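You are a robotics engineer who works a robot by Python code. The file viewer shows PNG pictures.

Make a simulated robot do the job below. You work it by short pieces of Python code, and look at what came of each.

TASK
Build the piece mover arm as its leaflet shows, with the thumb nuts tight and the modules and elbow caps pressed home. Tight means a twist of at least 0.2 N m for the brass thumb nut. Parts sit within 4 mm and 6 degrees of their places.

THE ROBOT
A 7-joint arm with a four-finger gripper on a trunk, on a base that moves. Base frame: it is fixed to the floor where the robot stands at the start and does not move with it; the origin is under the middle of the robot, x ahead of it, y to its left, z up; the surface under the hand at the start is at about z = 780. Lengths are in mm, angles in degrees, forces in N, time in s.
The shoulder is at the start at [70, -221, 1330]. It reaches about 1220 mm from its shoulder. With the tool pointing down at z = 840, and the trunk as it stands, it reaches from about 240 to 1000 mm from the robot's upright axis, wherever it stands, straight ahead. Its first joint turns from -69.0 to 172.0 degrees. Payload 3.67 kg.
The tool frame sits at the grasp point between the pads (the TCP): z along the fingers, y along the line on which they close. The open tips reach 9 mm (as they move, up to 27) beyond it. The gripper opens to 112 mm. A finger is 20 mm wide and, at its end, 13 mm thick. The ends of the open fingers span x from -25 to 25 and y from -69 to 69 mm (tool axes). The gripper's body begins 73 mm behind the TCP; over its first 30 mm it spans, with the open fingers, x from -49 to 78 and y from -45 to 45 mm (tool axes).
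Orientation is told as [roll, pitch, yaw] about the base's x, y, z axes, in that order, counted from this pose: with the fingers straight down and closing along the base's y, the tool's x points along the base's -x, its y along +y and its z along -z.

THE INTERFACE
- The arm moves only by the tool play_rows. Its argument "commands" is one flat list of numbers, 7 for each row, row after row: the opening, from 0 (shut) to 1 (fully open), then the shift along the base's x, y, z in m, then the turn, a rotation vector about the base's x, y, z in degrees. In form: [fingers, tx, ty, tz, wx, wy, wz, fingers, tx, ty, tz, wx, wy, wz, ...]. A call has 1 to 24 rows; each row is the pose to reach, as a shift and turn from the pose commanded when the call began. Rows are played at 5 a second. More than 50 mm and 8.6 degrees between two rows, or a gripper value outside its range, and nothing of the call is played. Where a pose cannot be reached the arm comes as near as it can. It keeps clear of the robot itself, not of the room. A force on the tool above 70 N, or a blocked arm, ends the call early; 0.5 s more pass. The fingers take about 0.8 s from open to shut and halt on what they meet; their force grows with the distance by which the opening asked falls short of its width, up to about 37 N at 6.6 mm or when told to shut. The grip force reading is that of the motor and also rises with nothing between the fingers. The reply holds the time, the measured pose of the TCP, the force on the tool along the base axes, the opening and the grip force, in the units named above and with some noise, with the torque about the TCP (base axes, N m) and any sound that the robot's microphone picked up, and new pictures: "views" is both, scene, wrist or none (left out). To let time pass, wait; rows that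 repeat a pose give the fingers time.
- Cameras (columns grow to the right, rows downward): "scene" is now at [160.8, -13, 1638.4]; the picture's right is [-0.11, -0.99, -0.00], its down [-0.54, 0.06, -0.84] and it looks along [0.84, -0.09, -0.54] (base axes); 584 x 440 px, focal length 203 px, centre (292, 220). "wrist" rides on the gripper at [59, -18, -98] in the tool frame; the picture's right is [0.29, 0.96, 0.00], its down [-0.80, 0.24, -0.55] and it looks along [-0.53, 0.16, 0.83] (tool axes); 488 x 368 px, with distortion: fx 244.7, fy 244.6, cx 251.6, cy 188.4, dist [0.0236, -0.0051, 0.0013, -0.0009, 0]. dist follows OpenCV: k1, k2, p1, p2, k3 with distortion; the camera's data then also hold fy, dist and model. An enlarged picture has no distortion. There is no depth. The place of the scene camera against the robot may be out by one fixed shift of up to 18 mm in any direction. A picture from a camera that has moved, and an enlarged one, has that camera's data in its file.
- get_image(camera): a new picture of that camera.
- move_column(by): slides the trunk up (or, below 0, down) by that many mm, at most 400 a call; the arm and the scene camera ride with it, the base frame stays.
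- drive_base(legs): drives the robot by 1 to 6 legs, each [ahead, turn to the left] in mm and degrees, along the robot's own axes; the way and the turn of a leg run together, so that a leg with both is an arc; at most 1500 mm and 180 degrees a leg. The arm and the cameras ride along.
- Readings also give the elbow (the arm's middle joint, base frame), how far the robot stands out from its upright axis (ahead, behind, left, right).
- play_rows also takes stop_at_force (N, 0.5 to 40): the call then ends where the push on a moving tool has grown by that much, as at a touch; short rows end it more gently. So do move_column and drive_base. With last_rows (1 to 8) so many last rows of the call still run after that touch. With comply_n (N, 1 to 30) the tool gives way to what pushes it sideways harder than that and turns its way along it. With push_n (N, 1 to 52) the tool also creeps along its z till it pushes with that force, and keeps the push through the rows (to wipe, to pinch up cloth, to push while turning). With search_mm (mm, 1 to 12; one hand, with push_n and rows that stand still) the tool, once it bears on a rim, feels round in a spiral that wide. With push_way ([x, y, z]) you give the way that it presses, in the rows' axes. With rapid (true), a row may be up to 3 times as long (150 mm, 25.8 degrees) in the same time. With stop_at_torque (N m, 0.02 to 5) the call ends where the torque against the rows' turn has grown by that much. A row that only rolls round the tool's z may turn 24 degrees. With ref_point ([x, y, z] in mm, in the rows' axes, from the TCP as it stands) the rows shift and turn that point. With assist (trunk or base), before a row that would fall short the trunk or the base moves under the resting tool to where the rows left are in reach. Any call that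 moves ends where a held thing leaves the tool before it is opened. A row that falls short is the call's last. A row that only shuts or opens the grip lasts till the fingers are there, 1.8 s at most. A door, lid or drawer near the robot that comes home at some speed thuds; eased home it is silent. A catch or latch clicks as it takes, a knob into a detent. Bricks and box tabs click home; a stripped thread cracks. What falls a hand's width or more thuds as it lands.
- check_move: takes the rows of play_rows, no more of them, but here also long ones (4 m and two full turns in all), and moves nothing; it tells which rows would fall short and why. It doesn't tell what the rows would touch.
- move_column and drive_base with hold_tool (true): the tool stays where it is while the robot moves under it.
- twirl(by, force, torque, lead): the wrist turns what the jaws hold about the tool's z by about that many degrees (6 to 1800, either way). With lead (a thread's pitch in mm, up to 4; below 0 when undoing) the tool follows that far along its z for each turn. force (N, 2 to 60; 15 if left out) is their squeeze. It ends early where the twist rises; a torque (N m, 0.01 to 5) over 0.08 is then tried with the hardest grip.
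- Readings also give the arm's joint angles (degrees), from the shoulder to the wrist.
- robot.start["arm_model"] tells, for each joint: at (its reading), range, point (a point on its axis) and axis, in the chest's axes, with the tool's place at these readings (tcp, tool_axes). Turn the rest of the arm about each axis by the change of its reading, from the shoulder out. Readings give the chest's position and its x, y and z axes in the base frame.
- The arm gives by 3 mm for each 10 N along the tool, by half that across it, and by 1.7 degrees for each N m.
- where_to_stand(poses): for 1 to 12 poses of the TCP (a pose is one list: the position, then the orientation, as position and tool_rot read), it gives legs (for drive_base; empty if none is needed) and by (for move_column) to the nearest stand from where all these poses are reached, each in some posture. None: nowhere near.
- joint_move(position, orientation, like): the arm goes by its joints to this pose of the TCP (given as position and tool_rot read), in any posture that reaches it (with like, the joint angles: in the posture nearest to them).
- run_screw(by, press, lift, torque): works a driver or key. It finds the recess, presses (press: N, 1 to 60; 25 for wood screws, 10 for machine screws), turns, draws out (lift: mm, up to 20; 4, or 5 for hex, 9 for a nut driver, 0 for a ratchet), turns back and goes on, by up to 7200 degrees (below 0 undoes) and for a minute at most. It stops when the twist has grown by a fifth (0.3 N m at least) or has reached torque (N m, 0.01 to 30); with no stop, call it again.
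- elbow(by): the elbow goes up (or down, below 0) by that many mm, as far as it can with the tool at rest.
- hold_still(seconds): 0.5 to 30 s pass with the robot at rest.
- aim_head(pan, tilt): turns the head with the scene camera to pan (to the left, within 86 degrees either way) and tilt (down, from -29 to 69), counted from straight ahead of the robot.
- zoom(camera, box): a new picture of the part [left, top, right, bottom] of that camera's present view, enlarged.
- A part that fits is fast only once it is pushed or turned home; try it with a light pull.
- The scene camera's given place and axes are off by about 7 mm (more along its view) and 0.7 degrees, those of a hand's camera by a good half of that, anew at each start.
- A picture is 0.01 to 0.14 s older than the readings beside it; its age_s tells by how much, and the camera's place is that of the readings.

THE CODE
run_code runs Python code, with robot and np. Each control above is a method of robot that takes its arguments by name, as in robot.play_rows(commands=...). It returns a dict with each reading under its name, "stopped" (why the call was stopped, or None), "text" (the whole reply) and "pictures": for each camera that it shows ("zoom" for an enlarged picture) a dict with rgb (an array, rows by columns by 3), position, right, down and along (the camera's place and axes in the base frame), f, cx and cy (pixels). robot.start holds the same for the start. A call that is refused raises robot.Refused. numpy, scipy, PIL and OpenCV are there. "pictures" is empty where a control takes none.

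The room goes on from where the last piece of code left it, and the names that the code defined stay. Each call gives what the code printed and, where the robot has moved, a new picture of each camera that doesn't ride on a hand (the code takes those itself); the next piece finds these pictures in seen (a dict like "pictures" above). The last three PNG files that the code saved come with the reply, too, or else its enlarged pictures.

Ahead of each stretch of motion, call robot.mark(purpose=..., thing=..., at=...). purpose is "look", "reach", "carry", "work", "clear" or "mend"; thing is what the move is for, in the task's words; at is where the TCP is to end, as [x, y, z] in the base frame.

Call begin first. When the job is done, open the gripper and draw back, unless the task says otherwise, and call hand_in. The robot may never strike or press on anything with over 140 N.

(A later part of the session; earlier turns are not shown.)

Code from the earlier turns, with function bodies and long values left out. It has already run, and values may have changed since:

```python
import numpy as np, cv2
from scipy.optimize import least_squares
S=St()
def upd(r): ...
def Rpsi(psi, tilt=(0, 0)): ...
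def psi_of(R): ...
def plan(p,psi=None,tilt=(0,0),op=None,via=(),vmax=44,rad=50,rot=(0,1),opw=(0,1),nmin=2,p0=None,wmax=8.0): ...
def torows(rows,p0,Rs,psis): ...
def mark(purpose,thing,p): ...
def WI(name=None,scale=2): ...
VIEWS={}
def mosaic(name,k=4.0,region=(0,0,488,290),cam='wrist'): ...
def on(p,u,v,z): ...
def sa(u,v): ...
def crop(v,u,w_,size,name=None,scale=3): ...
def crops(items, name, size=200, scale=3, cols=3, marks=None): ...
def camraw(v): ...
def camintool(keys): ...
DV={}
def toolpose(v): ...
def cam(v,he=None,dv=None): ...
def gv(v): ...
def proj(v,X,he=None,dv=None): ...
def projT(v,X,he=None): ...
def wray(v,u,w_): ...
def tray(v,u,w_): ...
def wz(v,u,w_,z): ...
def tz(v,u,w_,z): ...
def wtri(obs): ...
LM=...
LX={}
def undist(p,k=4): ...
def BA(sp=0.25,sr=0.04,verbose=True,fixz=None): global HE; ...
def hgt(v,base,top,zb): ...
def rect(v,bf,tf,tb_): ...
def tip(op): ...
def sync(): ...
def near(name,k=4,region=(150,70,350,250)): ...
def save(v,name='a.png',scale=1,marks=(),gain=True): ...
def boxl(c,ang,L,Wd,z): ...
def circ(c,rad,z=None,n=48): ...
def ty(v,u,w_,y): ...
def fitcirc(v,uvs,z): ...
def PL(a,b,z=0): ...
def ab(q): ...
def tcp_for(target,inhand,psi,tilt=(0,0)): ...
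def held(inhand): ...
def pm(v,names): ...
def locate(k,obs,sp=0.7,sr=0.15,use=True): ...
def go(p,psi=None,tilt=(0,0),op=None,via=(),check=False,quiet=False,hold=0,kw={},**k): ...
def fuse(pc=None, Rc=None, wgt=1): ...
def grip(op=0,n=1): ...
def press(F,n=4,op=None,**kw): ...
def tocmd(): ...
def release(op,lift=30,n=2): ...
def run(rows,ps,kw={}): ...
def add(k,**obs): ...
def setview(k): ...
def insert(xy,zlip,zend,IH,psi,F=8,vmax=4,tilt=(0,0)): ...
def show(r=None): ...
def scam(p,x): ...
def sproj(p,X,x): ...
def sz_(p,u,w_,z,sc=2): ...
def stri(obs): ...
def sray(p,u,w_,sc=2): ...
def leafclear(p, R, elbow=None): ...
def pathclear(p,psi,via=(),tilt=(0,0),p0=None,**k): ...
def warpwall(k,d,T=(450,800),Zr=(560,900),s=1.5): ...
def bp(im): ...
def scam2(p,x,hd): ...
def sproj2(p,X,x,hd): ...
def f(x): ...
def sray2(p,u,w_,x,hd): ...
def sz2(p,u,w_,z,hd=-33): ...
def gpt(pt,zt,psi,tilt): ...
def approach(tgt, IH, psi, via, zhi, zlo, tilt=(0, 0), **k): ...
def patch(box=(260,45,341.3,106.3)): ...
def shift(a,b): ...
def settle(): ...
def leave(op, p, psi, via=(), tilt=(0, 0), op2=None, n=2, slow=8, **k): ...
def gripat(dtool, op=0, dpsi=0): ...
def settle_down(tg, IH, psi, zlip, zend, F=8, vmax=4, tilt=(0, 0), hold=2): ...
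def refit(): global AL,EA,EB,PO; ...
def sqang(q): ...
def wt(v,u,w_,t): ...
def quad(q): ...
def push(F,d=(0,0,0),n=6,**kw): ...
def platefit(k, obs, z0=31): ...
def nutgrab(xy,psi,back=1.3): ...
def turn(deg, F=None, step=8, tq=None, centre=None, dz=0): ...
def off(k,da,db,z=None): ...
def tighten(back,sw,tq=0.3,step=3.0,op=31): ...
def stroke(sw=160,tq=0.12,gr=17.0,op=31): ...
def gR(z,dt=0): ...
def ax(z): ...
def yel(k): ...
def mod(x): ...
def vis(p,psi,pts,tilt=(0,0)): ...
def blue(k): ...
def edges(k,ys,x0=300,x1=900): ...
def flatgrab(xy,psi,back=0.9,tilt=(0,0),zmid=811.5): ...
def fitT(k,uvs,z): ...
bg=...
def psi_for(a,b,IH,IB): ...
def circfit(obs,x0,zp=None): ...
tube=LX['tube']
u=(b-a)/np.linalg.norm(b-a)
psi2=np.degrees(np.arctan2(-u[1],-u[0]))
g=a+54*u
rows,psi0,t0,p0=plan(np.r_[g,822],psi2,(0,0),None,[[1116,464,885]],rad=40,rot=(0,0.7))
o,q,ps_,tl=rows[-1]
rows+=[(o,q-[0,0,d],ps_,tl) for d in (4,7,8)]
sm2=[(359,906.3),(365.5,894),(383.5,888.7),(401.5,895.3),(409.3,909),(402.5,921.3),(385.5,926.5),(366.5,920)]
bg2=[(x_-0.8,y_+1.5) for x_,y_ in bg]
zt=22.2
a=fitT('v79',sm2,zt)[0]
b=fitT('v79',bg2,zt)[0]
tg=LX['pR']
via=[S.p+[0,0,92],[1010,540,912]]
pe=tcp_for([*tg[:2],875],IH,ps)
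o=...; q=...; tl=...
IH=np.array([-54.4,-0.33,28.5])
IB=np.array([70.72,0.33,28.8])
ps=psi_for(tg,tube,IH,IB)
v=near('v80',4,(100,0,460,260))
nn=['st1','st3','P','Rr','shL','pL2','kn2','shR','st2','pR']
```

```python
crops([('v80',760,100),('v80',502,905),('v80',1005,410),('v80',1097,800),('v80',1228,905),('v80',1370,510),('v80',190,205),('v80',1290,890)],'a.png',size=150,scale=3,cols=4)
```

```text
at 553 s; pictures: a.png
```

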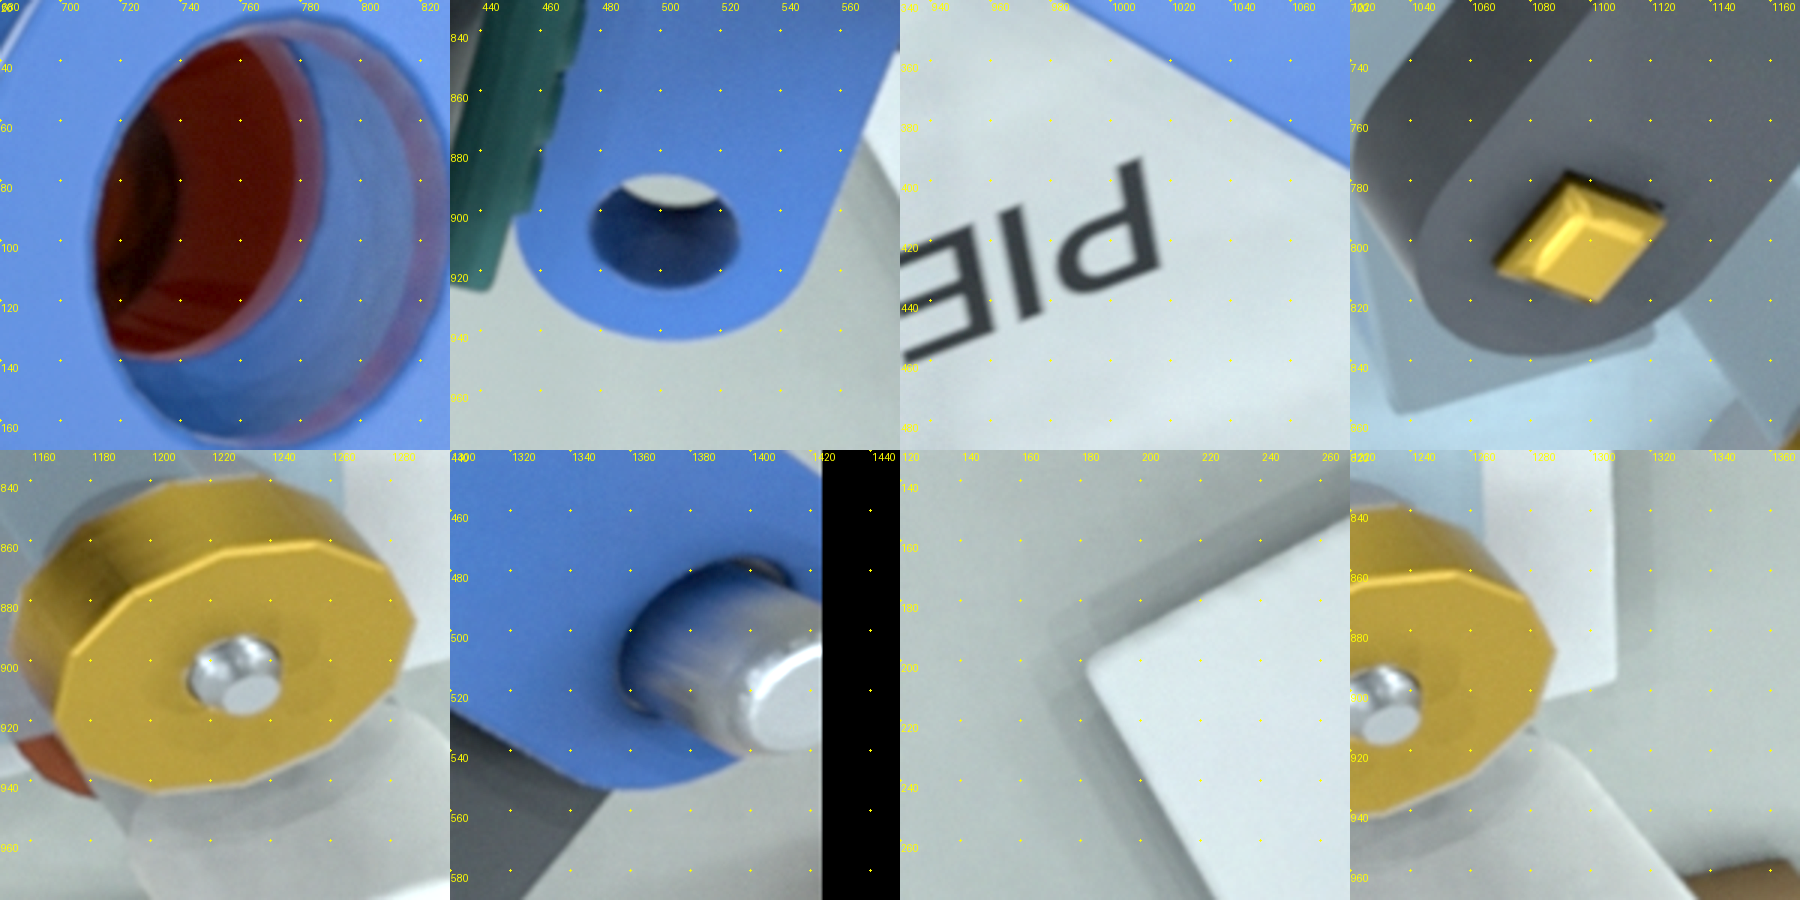

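```python
add('v80',P=(1010.3,392.5),shL=(1098.5,808),st1=(1233.7,911.3),plBL=(1308.5,897),pL2=(1415.5,521.5),plFR=(180.5,202))
BA(0.8,0.12,verbose=False); refit(); setview('v80'); print(DV['v80'],LX['pL2'])
h1=[(768,31),(779,42),(786,60),(788.5,83),(784,105),(773,123),(757,135.5),(736,141),(718,138)]
print(fitcirc('v80',h1,847),tube)
tg=wz('v77',781.7,316.7,861.3); print('pin',tg,'held',held(IH),held(IB))
```

```text
HE [  6.24   0.39 -10.23   0.14  -0.02   0.04] sd [0.27 0.19 0.47 0.06 0.07 0.06] fing [24.44  5.38  0.1 ] {'v2': (56.2, 26.1), 'v1': (79.6, 21.3), 'v0': (112.1, 9.0)} rms 0.52
v48 [-0.11  0.54  0.3   0.12  0.07  0.01] {'P': [0.8, 6.6], 'kn2': [-3.3, 1.2]}
[1064.77  620.57] 3.43981528418141 0.23 {'st1': array([34.19, 54.96]), 'st2': array([ 33.81, -54.9 ]), 'st3': array([-43.97,   0.24])} 787.1683774916537 800.6192371439216
[ 0.88 -0.29  0.14 -0.09  0.02  0.02] [1000.5   697.75  854.48]
(array([908.96, 612.24]), np.float64(6.547821228581484), np.float64(0.07839147382128342)) [909.16 612.   840.3 ]
pin [1011.21  536.53  861.3 ] held [1011.32  537.63  868.81] [910.8  612.13 868.05]
at 553 s; pictures: none, as the robot has not moved
```

```python
goal=np.array([909.05,612.1]); ps=psi_for(tg,goal,IH,IB); d=goal-tg[:2]; L=np.linalg.norm(d); d/=L; sh=np.r_[d*(L-125.1),0]; print(ps,sh)
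a=tcp_for([*tg[:2],863.5],IH,ps); ps0=psi_of(S.R)
rows=[(0,a,ps,(0,0))]*2+[(0,a+[0,0,z-863.5]+sh*s,ps,(0,0)) for z,s in ((860.5,0),(857.5,0),(854.5,0),(852,0.5),(849.5,1),(847,1),(844.5,1))]
run(rows,ps0,dict(stop_at_force=4)); print(held(IH),held(IB))
v=near('v81',4,(100,0,460,260)); save(v,'a.png',1,pm('v81',nn)+[proj('v81',circ(tube,6.65,847))])
```

```text
-36.18881682160395 [-1.59  1.17  0.  ]
t 555.5 p [966.26 569.7  879.28] psi -36.29 tilt [0.41 0.03] open 20.8 grip 36.8 F [ 0.27  0.51 -1.1 ] T [-0.03 -0.02  0.02] stop stopped in row 9: the force on the tool changed by as much as was asked; th
   j [121, 23, 11, 109, -62, -24, 80] elbow [ 788.  447. 1529.] 
   meas-cmd [ 0.34 -0.39  6.28]
[1009.9   537.45  850.53] [909.44 612.03 850.81]
at 555 s; pictures: scene, a.png
```

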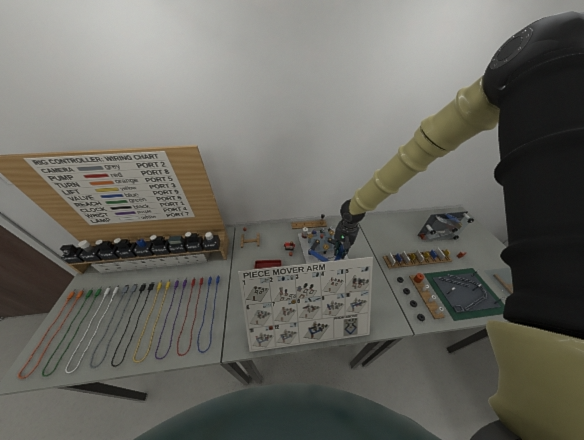

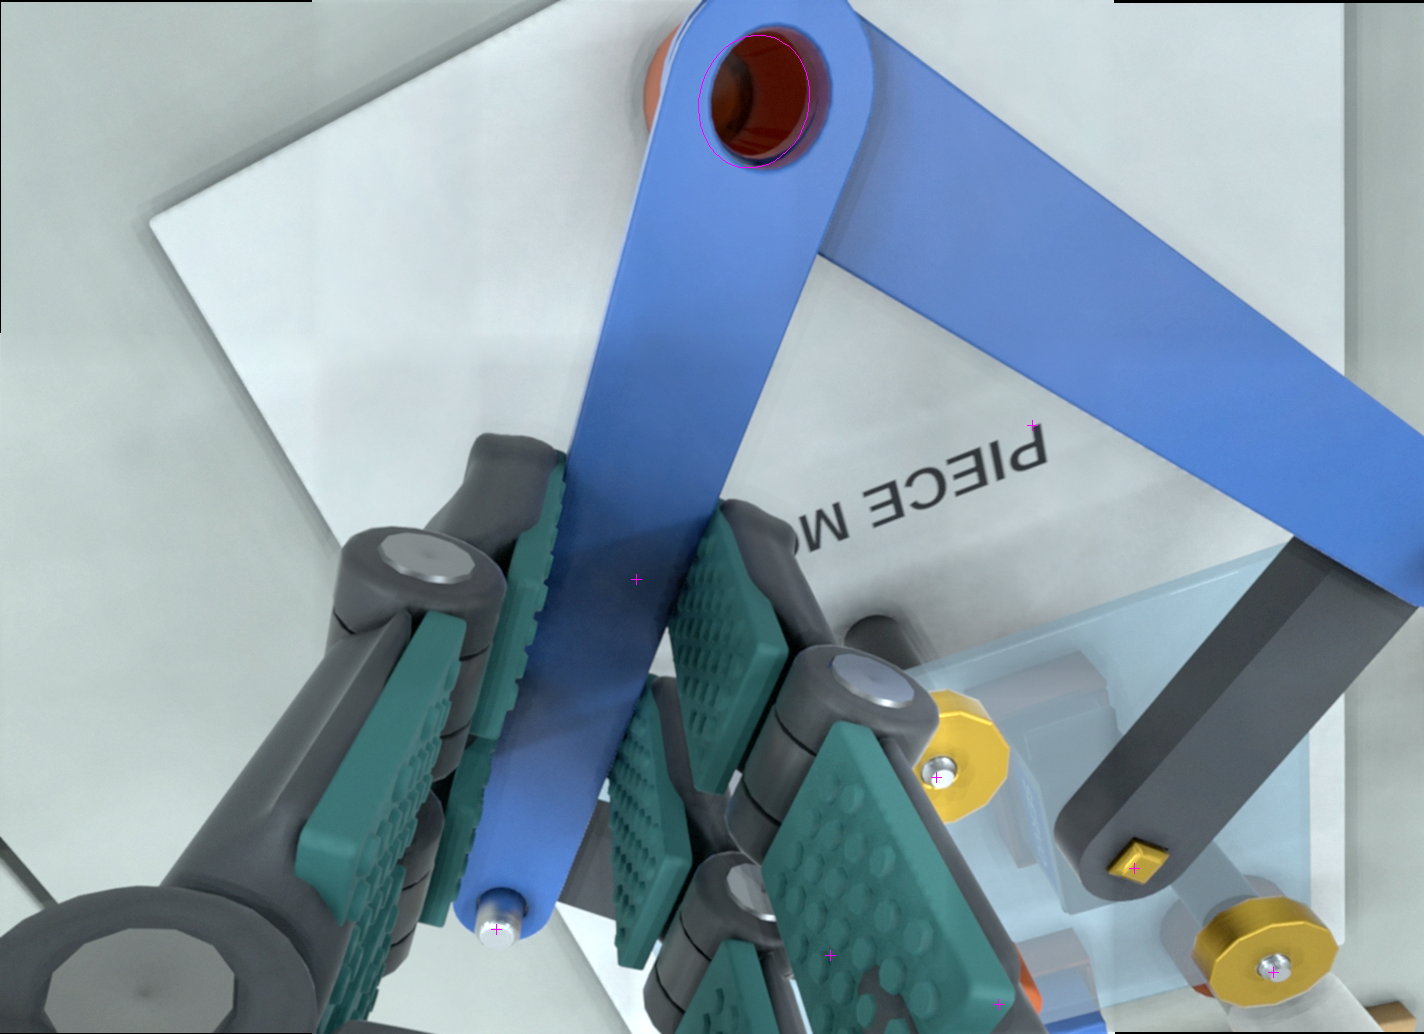

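```python
crops([('v81',765,100),('v81',502,915),('v81',1030,440),('v81',1138,862),('v81',1275,968),('v81',940,772),('v81',155,222),('v81',680,70)],'a.png',size=150,scale=3,cols=4)
crops([('v81',750,100)],'b.png',size=220,scale=5,cols=1)
print(S.r['text'][:900])
```

```text
t: 555.5
position: [1121.8, -10.0, 878.9]
tool_rot: [0.3, 0.3, -67.3]
contact_force: [0.5, 0.3, -1.1]
wrist_torque: [-0.04, 0.0, 0.02]
opening: 20.8
gripper_force: 36.8
joint angles: [121.1, 23.0, 11.2, 108.8, -61.5, -24.1, 79.5]
elbow: [905.8, -23.2, 1529.3]
joints allow a turn about the tool's z of: [200.0, -260.0]
trunk travel left (down, up): [-761.0, 79.0]
robot x, y, heading: [716.1, 594.2, -33.0]
stands out: [742.0, 280.0, 300.0, 504.0]
chest position: [713.9, 596.6, 1314.6]
chest axes: [[0.8388, -0.5445, -0.0002], [0.5445, 0.8388, 0.0005], [-0.0001, -0.0006, 1.0]]
head pan, tilt: [-5.1, 45.0]
stopped in row 9: the force on the tool changed by as much as was asked; the commanded pose now lies on the row's line, as far along as the tool got
at 555 s; pictures: a.png, b.png
```

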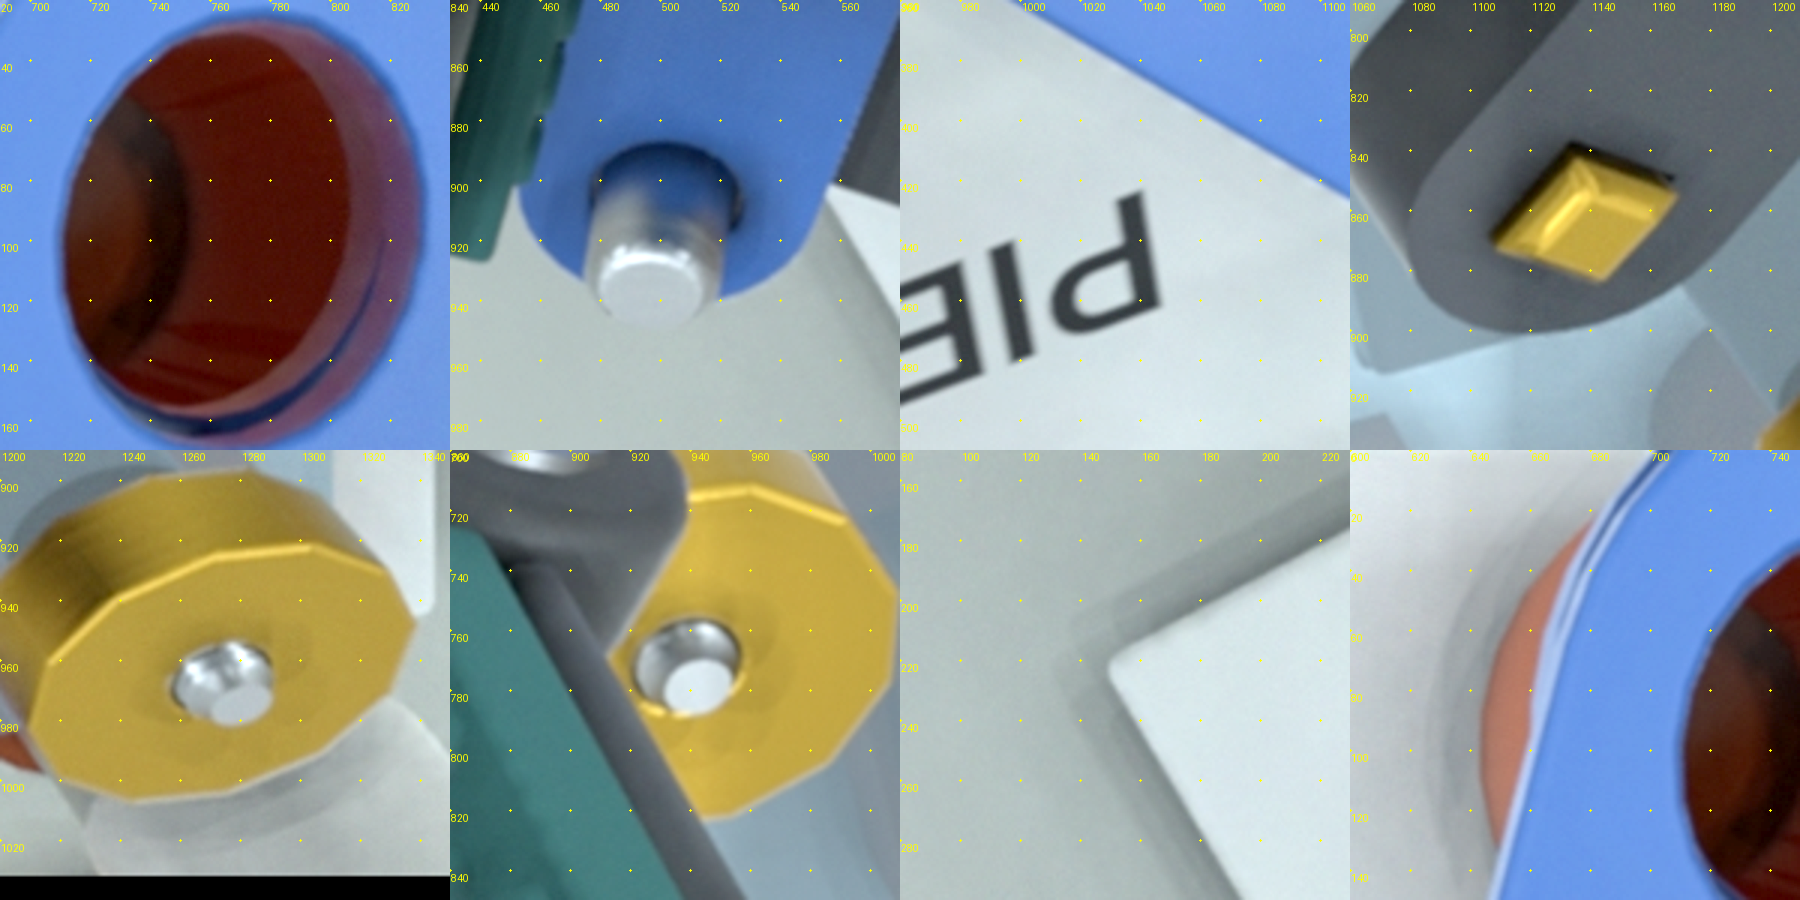

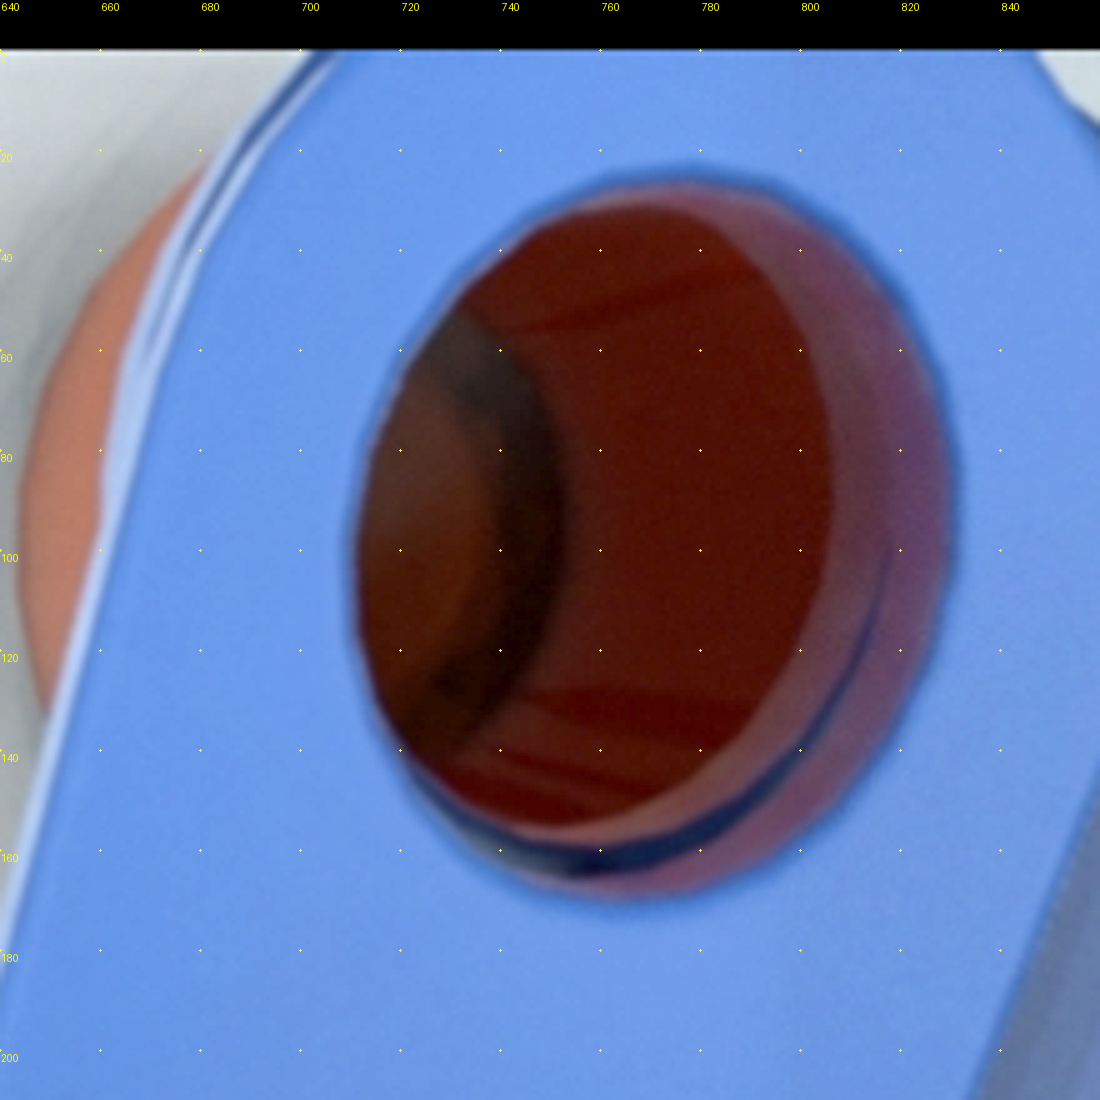

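```python
add('v81',P=(1040.5,423.5),shL=(1139.5,868.5),st1=(1280.3,974.5),st3=(942.7,779),plFR=(148,221.5))
BA(0.8,0.12,verbose=False); refit(); setview('v81'); print(DV['v81'],S.p,held(IH),held(IB))
lo=[(765,31),(785,37),(799,55),(806.5,85),(803,112),(793,132),(773,149.5),(751,155.5),(735,152)]
up=[(818,95),(814,115),(805,131),(790,147),(770,157),(752,158.5),(736,154)]
bo=[(818,100),(812,122),(800,141),(783,157),(757,165.5),(738,161)]
for z in (840,841,842): print(z,fitcirc('v81',lo,z))
for z in (847,848,849): print(z,fitcirc('v81',up,z),fitcirc('v81',bo,z+1))
for z in (861,862,863,864,865): print(z,wz('v81',496.7,937,z))
```

```text
HE [  6.22   0.41 -10.18   0.14  -0.03   0.05] sd [0.27 0.19 0.46 0.06 0.07 0.06] fing [24.43  5.38  0.08] {'v2': (56.2, 26.1), 'v1': (79.6, 21.3), 'v0': (112.1, 9.0)} rms 0.53
v48 [-0.1   0.52  0.32  0.13  0.08  0.01] {'P': [0.9, 7.0], 'kn2': [-3.2, 1.2]}
[1064.77  620.6 ] 3.4323804312885673 0.23 {'st1': array([34.19, 54.95]), 'st2': array([ 33.8 , -54.88]), 'st3': array([-43.96,   0.23])} 787.1865174527918 800.6481372554002
[ 0.12 -0.77 -0.72 -0.08 -0.01  0.01] [965.91 569.44 878.94] [1009.59  537.16  850.28] [909.1  611.7  850.36]
840 (array([908.69, 612.27]), np.float64(6.487195234378137), np.float64(0.12204008469672267))
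841 (array([908.65, 612.15]), np.float64(6.443106840131162), np.float64(0.12121067358414273))
842 (array([908.61, 612.02]), np.float64(6.399018445757596), np.float64(0.12038126260639093))
847 (array([908.58, 612.25]), np.float64(6.698110378825803), np.float64(0.07176701982940248)) (array([908.93, 611.8 ]), np.float64(6.80062451790035), np.float64(0.07149072345857288))
848 (array([908.54, 612.11]), np.float64(6.650314752440715), np.float64(0.07125491291909114)) (array([908.89, 611.67]), np.float64(6.751748619625358), np.float64(0.07097692165714609))
849 (array([908.5 , 611.98]), np.float64(6.602519126554351), np.float64(0.07074280563558766)) (array([908.84, 611.54]), np.float64(6.702872721181336), np.float64(0.07046311973011576))
861 [1012.7   535.26  861.  ]
862 [1011.83  535.72  862.  ]
863 [1010.96  536.18  863.  ]
864 [1010.09  536.64  864.  ]
865 [1009.21  537.11  865.  ]
at 555 s; pictures: none, as the robot has not moved
```

```python
DV['v78']=DV['v77']
crops([('v78',230,680),('v72',400,690),('v75',480,960),('v73',950,900)],'a.png',size=260,scale=3,cols=2)
print([k for k in LM if k.startswith('cap') or k.startswith('cc')],{k:LM[k] for k in LM if k.startswith('cap')})
```

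```text
['capM', 'cc1'] {'capM': [('v8', 78, 321), ('v1', 1493, 621), ('v60', 592, 859), ('v48', 1171, 753), ('v72', 492.7, 714.3), ('v75', 567.3, 949.5), ('v76', 564.3, 1002.5), ('v77', 1376.5674222429896, 822.2176234961651)]}
at 555 s; pictures: a.png
```

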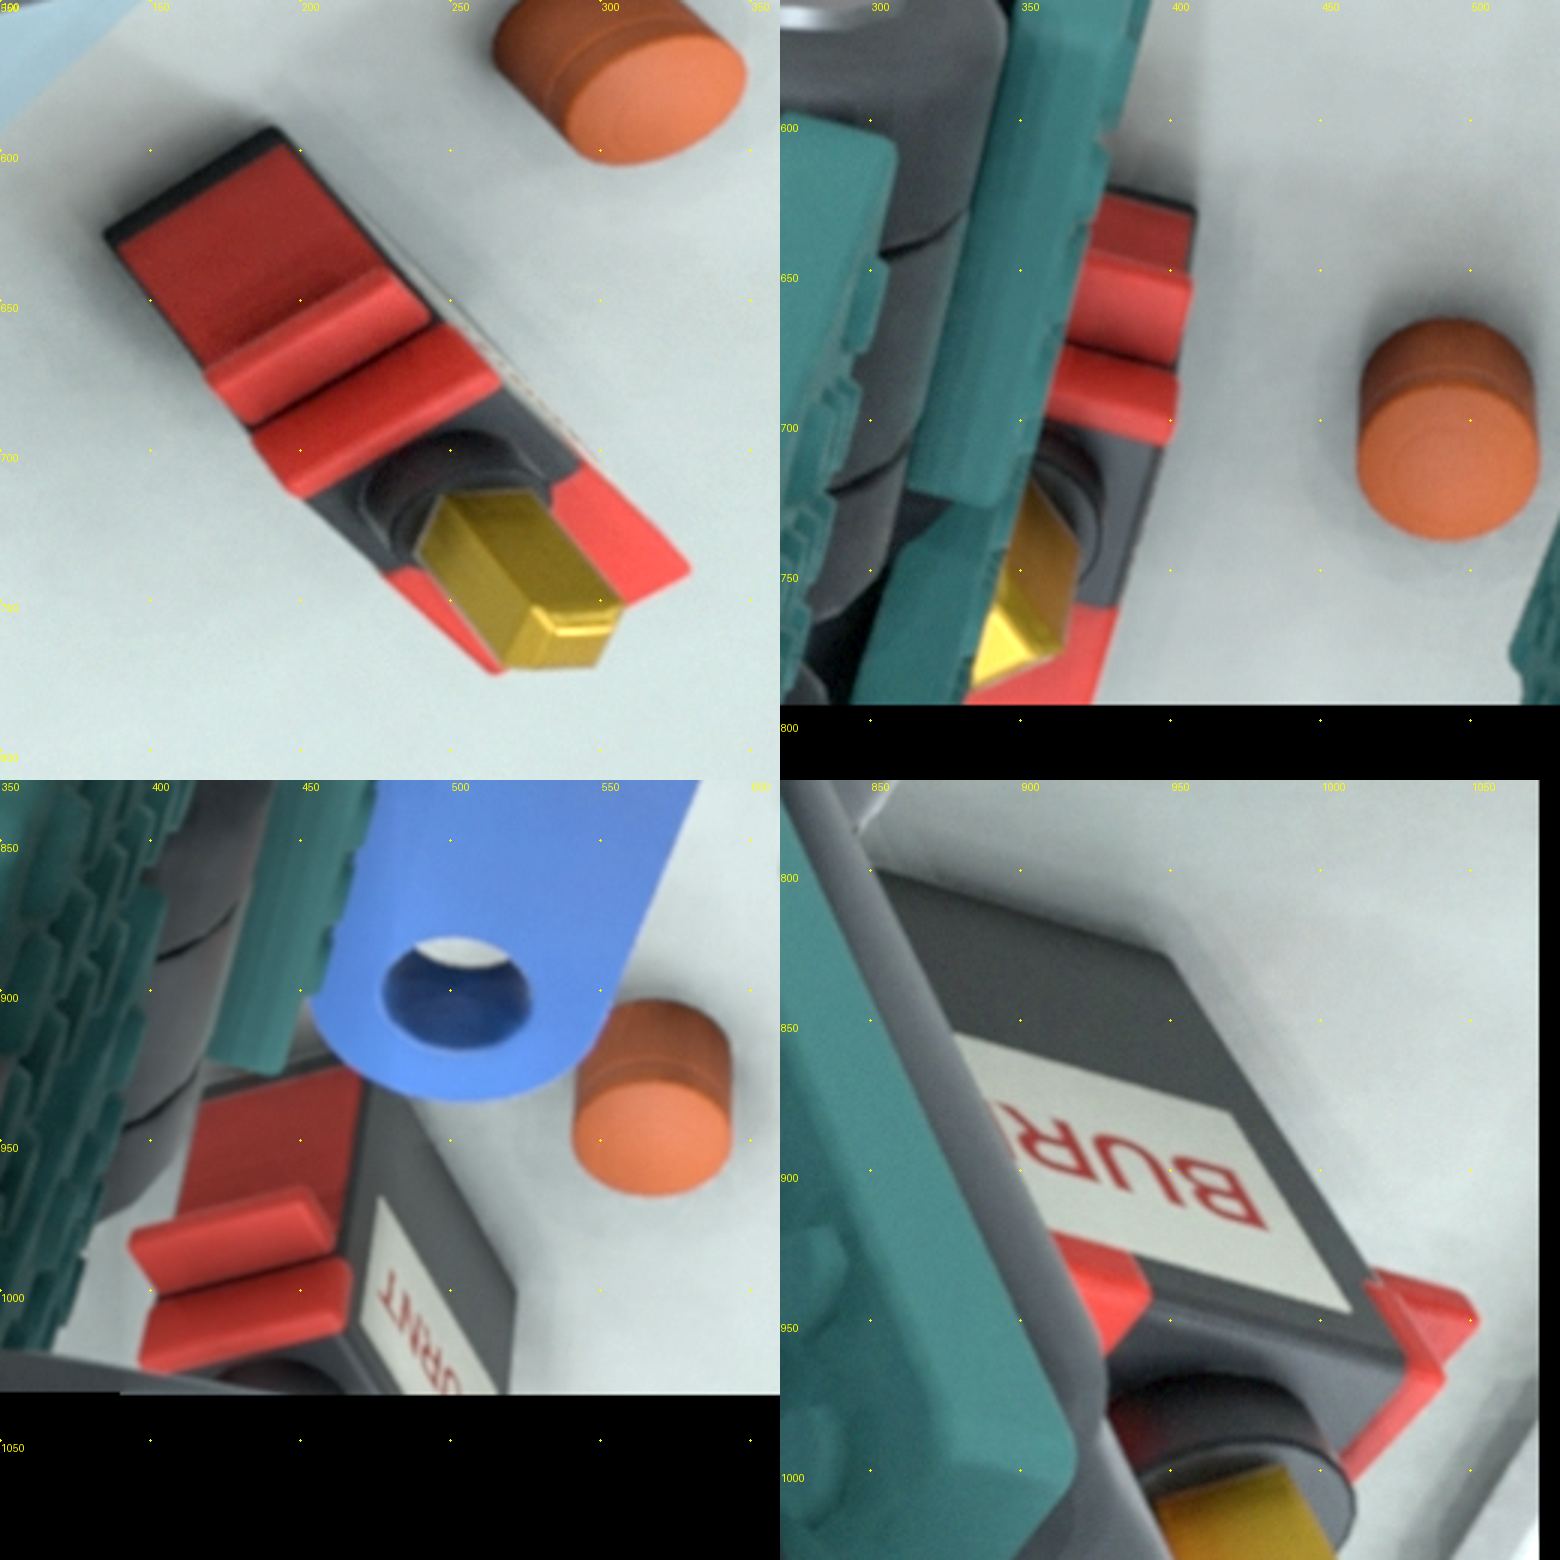

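```python
print(wz('v78',192,591,778),wz('v78',134,627,778),wz('v72',409,628,778),wz('v75',522,1000,778),wz('v73',950,828,778),LX['capM'])
c2=np.array([1232,999,788.6]); it=[]
for k,v in VIEWS.items():
    if v.get('cam')!='wrist': continue
    o,C=cam(k); x=(c2-o)@C
    if x[2]>0:
        u=proj(k,c2)[0]
        if 0<u[0]<v['rgb'].shape[1] and 0<u[1]<v['rgb'].shape[0]: print(k,u.round(),o.round(),round(x[2])); it.append((k,*u))
if it: crops(it[:8],'a.png',size=200,scale=2,cols=4,marks=[[i[1:]] for i in it[:8]])
```

```text
[1062.78  762.89  778.  ] [1081.58  759.29  778.  ] [1062.55  762.46  778.  ] [1069.31  800.77  778.  ] [1080.77  760.35  778.  ] [1038.81  779.29  788.99]
v0 [1713. 1147.] [ 670.  232. 1297.] 831
v35 [749. 815.] [1062.  956.  957.] 237
at 555 s; pictures: a.png
```

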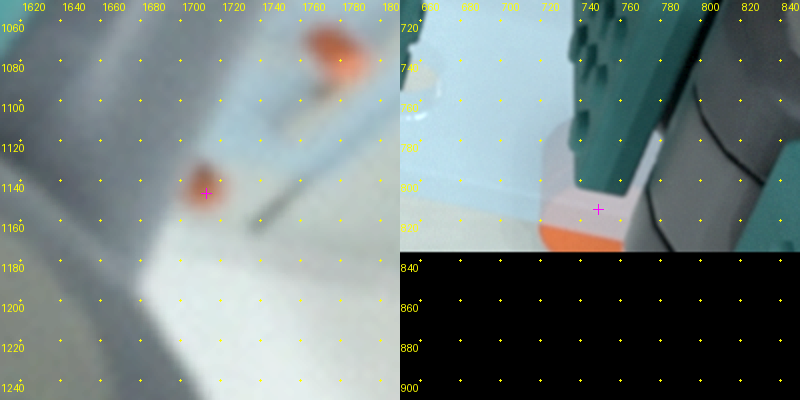

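```python
psc=-10.; IHc=np.array([-15,0,0.]); g=tcp_for([*LX['capM'][:2],0],IHc,psc)[:2]; print(g)
mark('reach','elbow cap',[*g,810])
via=[S.p+[0,0,30],[1010,740,908],[g[0]-1,g[1]-2,885]]
print(pathclear([*g,830],psc,via,rad=25))
leave(32,[*g,822],psc,via=via,op2=27,rad=22,rot=(0.15,0.7),slow=8)
settle(); show()
v=near('v82',4,(130,60,380,250))
save(v,'a.png',1,pm('v82',['capM'])+[proj('v82',circ(LX['capM'],8))])
```

```text
[1024.03  781.9 ]
62.6
t 558.8 p [1023.06  781.84  822.23] psi -9.83 tilt [-0.11 -0.17] open 26.8 grip 0.1 F [ 0.45  0.62 -0.1 ] T [ 0.01 -0.03  0.07] stop 
   j [109, 8, 25, 97, -62, -29, 68] elbow [ 865.  585. 1454.] 
   meas-cmd [-0.98 -0.06  0.23]
t 559.4 p [1023.36  781.75  822.22] psi -9.87 tilt [-0.08 -0.14] open 26.8 grip 0.1 F [0.79 0.24 0.6 ] T [-0.05 -0.01 -0.01] stop 
   j [110, 8, 25, 97, -62, -29, 68] elbow [ 864.  586. 1453.] {'mean force': [-0.21, -0.07, -0.06]}
at 559 s; pictures: scene, a.png
```

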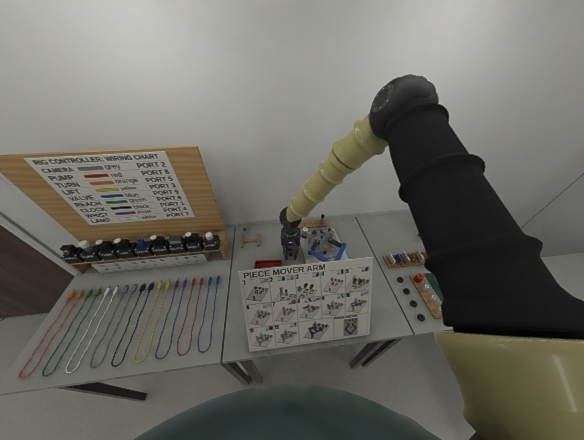

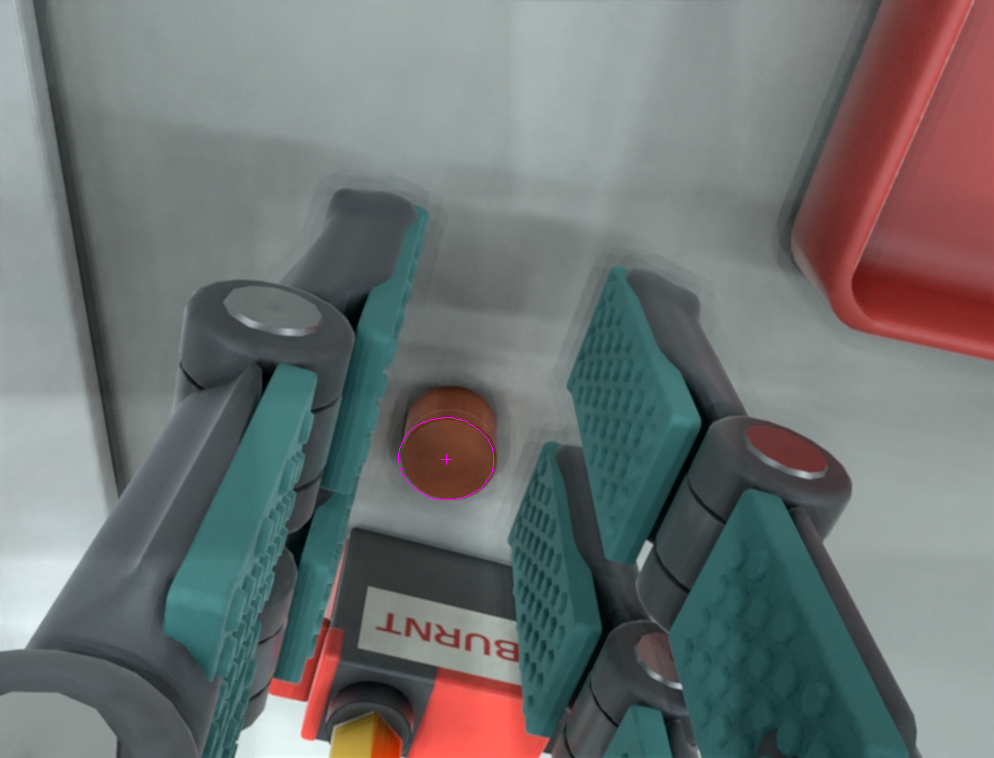

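```python
setview('v82'); c=wz('v82',447,459,788.9); g=tcp_for([*c[:2],0],IHc,psc)[:2]; print(c,g,S.p)
ps0=psi_of(S.R); q=np.r_[g,809.7]; p0=S.p.copy()
rows=[(S.cop,p0+(q-p0)*s,psc,(0,0)) for s in (0.5,0.85,1,1)]+[(0,q,psc,(0,0))]
run(rows,ps0)
v=near('v83',4,(130,60,380,250)); save(v,'a.png',1)
crops([('v83',440,490)],'b.png',size=200,scale=4,cols=1)
```

```text
[1038.67  779.39  788.9 ] [1023.9  782. ] [1022.58  781.95  822.69]
t 560.8 p [1025.38  781.56  809.32] psi -10.37 tilt [-0.1  -0.07] open 16.0 grip 37.3 F [-0.05 -0.5  -0.5 ] T [ 0.01  0.01 -0.03] stop 
   j [108, 8, 25, 95, -63, -29, 69] elbow [ 870.  587. 1439.] {'mean force': [-0.07, 0.04, 0.2]}
   meas-cmd [ 1.48 -0.44 -0.38]
at 561 s; pictures: scene, a.png, b.png
```

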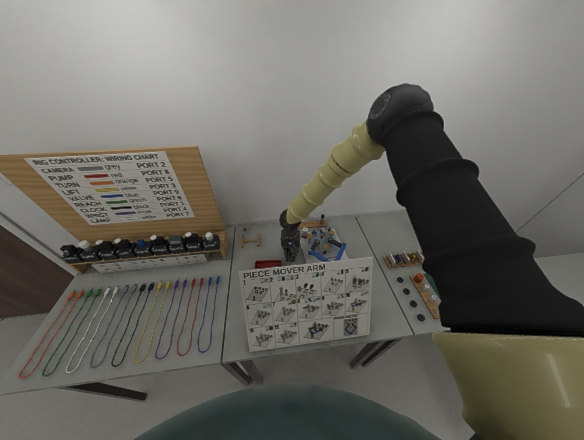

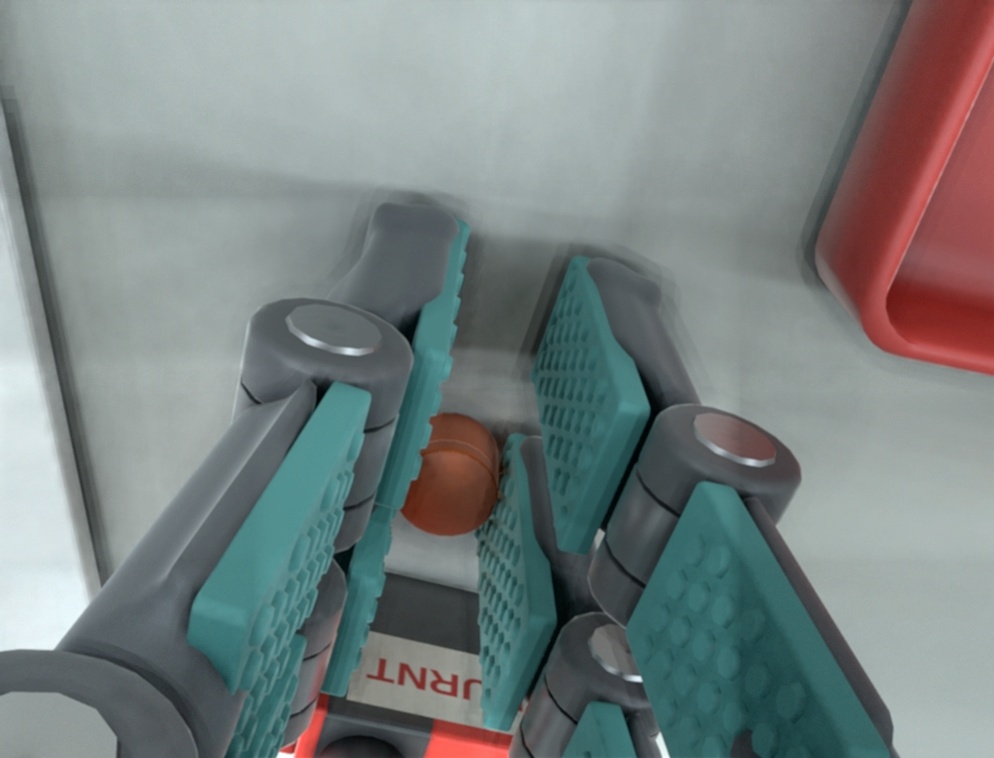

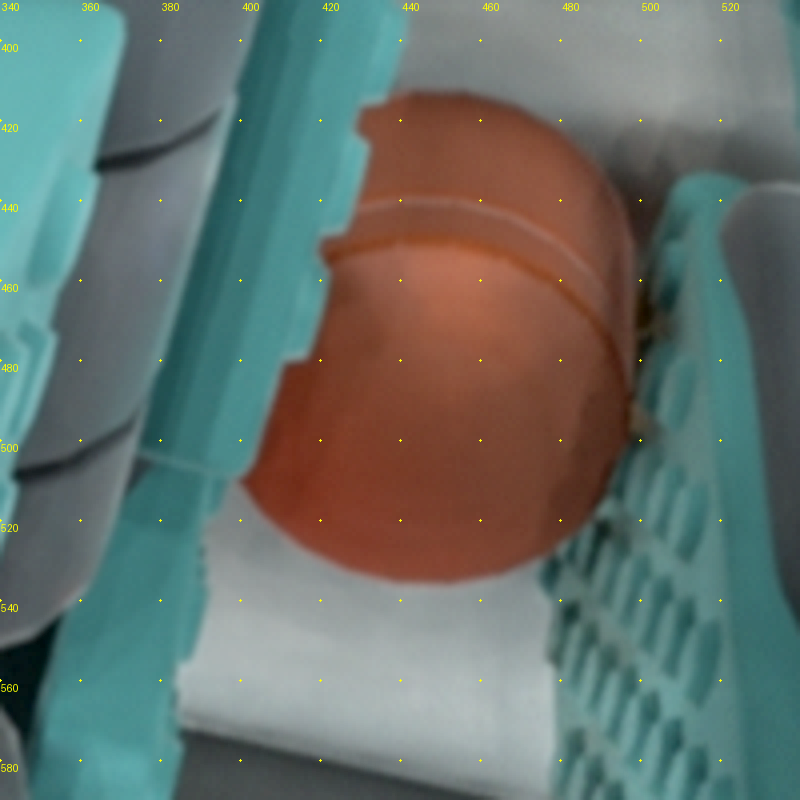

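```python
top=[(422,454.5),(445,450),(470,455.5),(488,468),(497.5,491),(492,513),(474,529.5),(449,535.7),(421,529),(400.5,510.5)]
bot=[(437,413.7),(450,412.7),(465,415.5),(481,424),(492,436),(498,450)]
for z in (19,20,21,22): print(z,fitT('v83',top,z))
for z in (30,31,32,33):
    P=np.array([tz('v83',*u,z) for u in bot])[:,:2]; s=least_squares(lambda c:np.linalg.norm(P-c,axis=1)-8,[-14,0]); print(z,s.x.round(2),np.abs(s.fun).max().round(2))
print(toolpose(VIEWS['v83'])[0])
```

```text
19 (array([-13.66,   0.02]), np.float64(7.81), np.float64(0.07))
20 (array([-14.29,   0.16]), np.float64(7.88), np.float64(0.07))
21 (array([-14.91,   0.29]), np.float64(7.94), np.float64(0.07))
22 (array([-15.53,   0.43]), np.float64(8.0), np.float64(0.07))
30 [-13.42  -0.05] 0.07
31 [-13.93   0.1 ] 0.08
32 [-14.43   0.24] 0.1
33 [-14.94   0.39] 0.11
[1025.43  782.55  808.95]
at 561 s; pictures: none, as the robot has not moved
```

```python
IH=np.array([-14.25,0.2,31.5]); tg=np.array([1000.5,697.75,856]); psc=-5.
via=[S.p+[-2,0,80]]
mark('carry','elbow cap',tcp_for([*tg[:2],848],IH,psc))
pe=tcp_for([*tg[:2],871],IH,psc); print(pathclear(pe,psc,via,rad=40))
approach(tg,IH,psc,via,871,863,rad=40)
settle(); show()
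v=near('v84',4,(20,0,420,260))
nn=['st1','st3','P','Rr','shL','pL2','kn2','shR','st2','pR']
save(v,'a.png',1,pm('v84',nn))
```

```text
85.7
t 563.0 p [986.11 698.65 893.32] psi -4.79 tilt [0.06 0.03] open 16.0 grip 36.4 F [0.02 0.94 0.2 ] T [ 0.01 -0.01 -0.01] stop 
   j [118, 17, 22, 107, -66, -30, 62] elbow [ 818.  503. 1523.] 
   meas-cmd [-0.18 -0.14 -1.18]
t 563.5 p [986.18 698.75 893.75] psi -4.83 tilt [ 0.04 -0.  ] open 16.0 grip 36.9 F [0.53 0.09 0.3 ] T [ 0.02 -0.03 -0.01] stop 
   j [118, 17, 22, 107, -66, -30, 62] elbow [ 818.  503. 1523.] {'mean force': [0.0, 0.11, -0.23]}
at 564 s; pictures: scene, a.png
```

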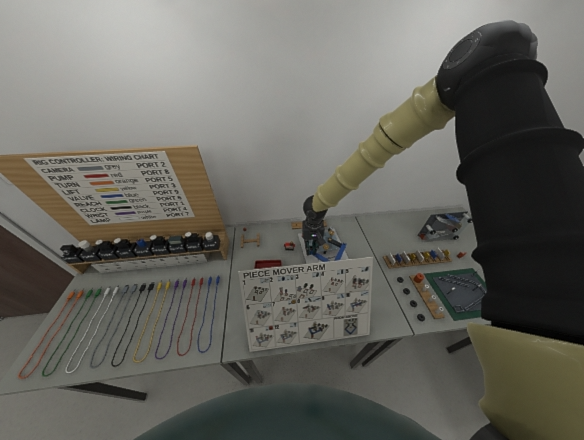

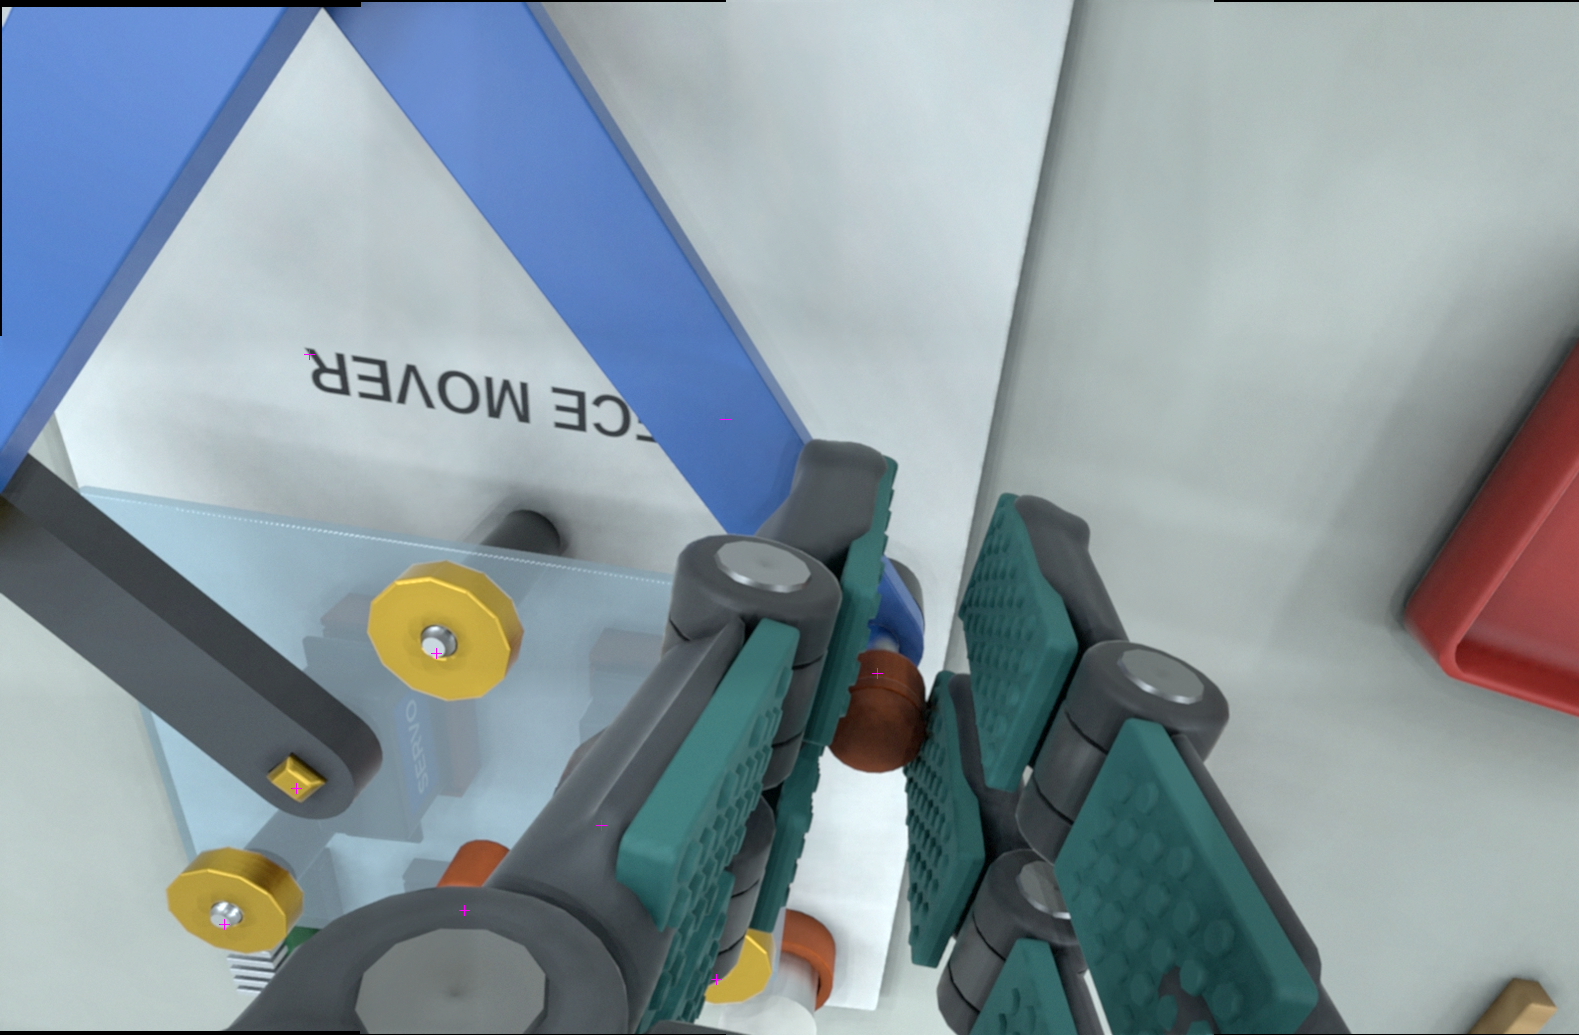

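```python
crops([('v84',880,690),('v84',435,645),('v84',296,778),('v84',225,915),('v84',315,360),('v84',870,970)],'a.png',size=160,scale=3,cols=3)
print(VIEWS['v84']['cx']-VIEWS['v83']['cx'],VIEWS['v84']['cy']-VIEWS['v83']['cy'])
```

```text
428.16615305816947 236.83020953794448
at 564 s; pictures: a.png
```

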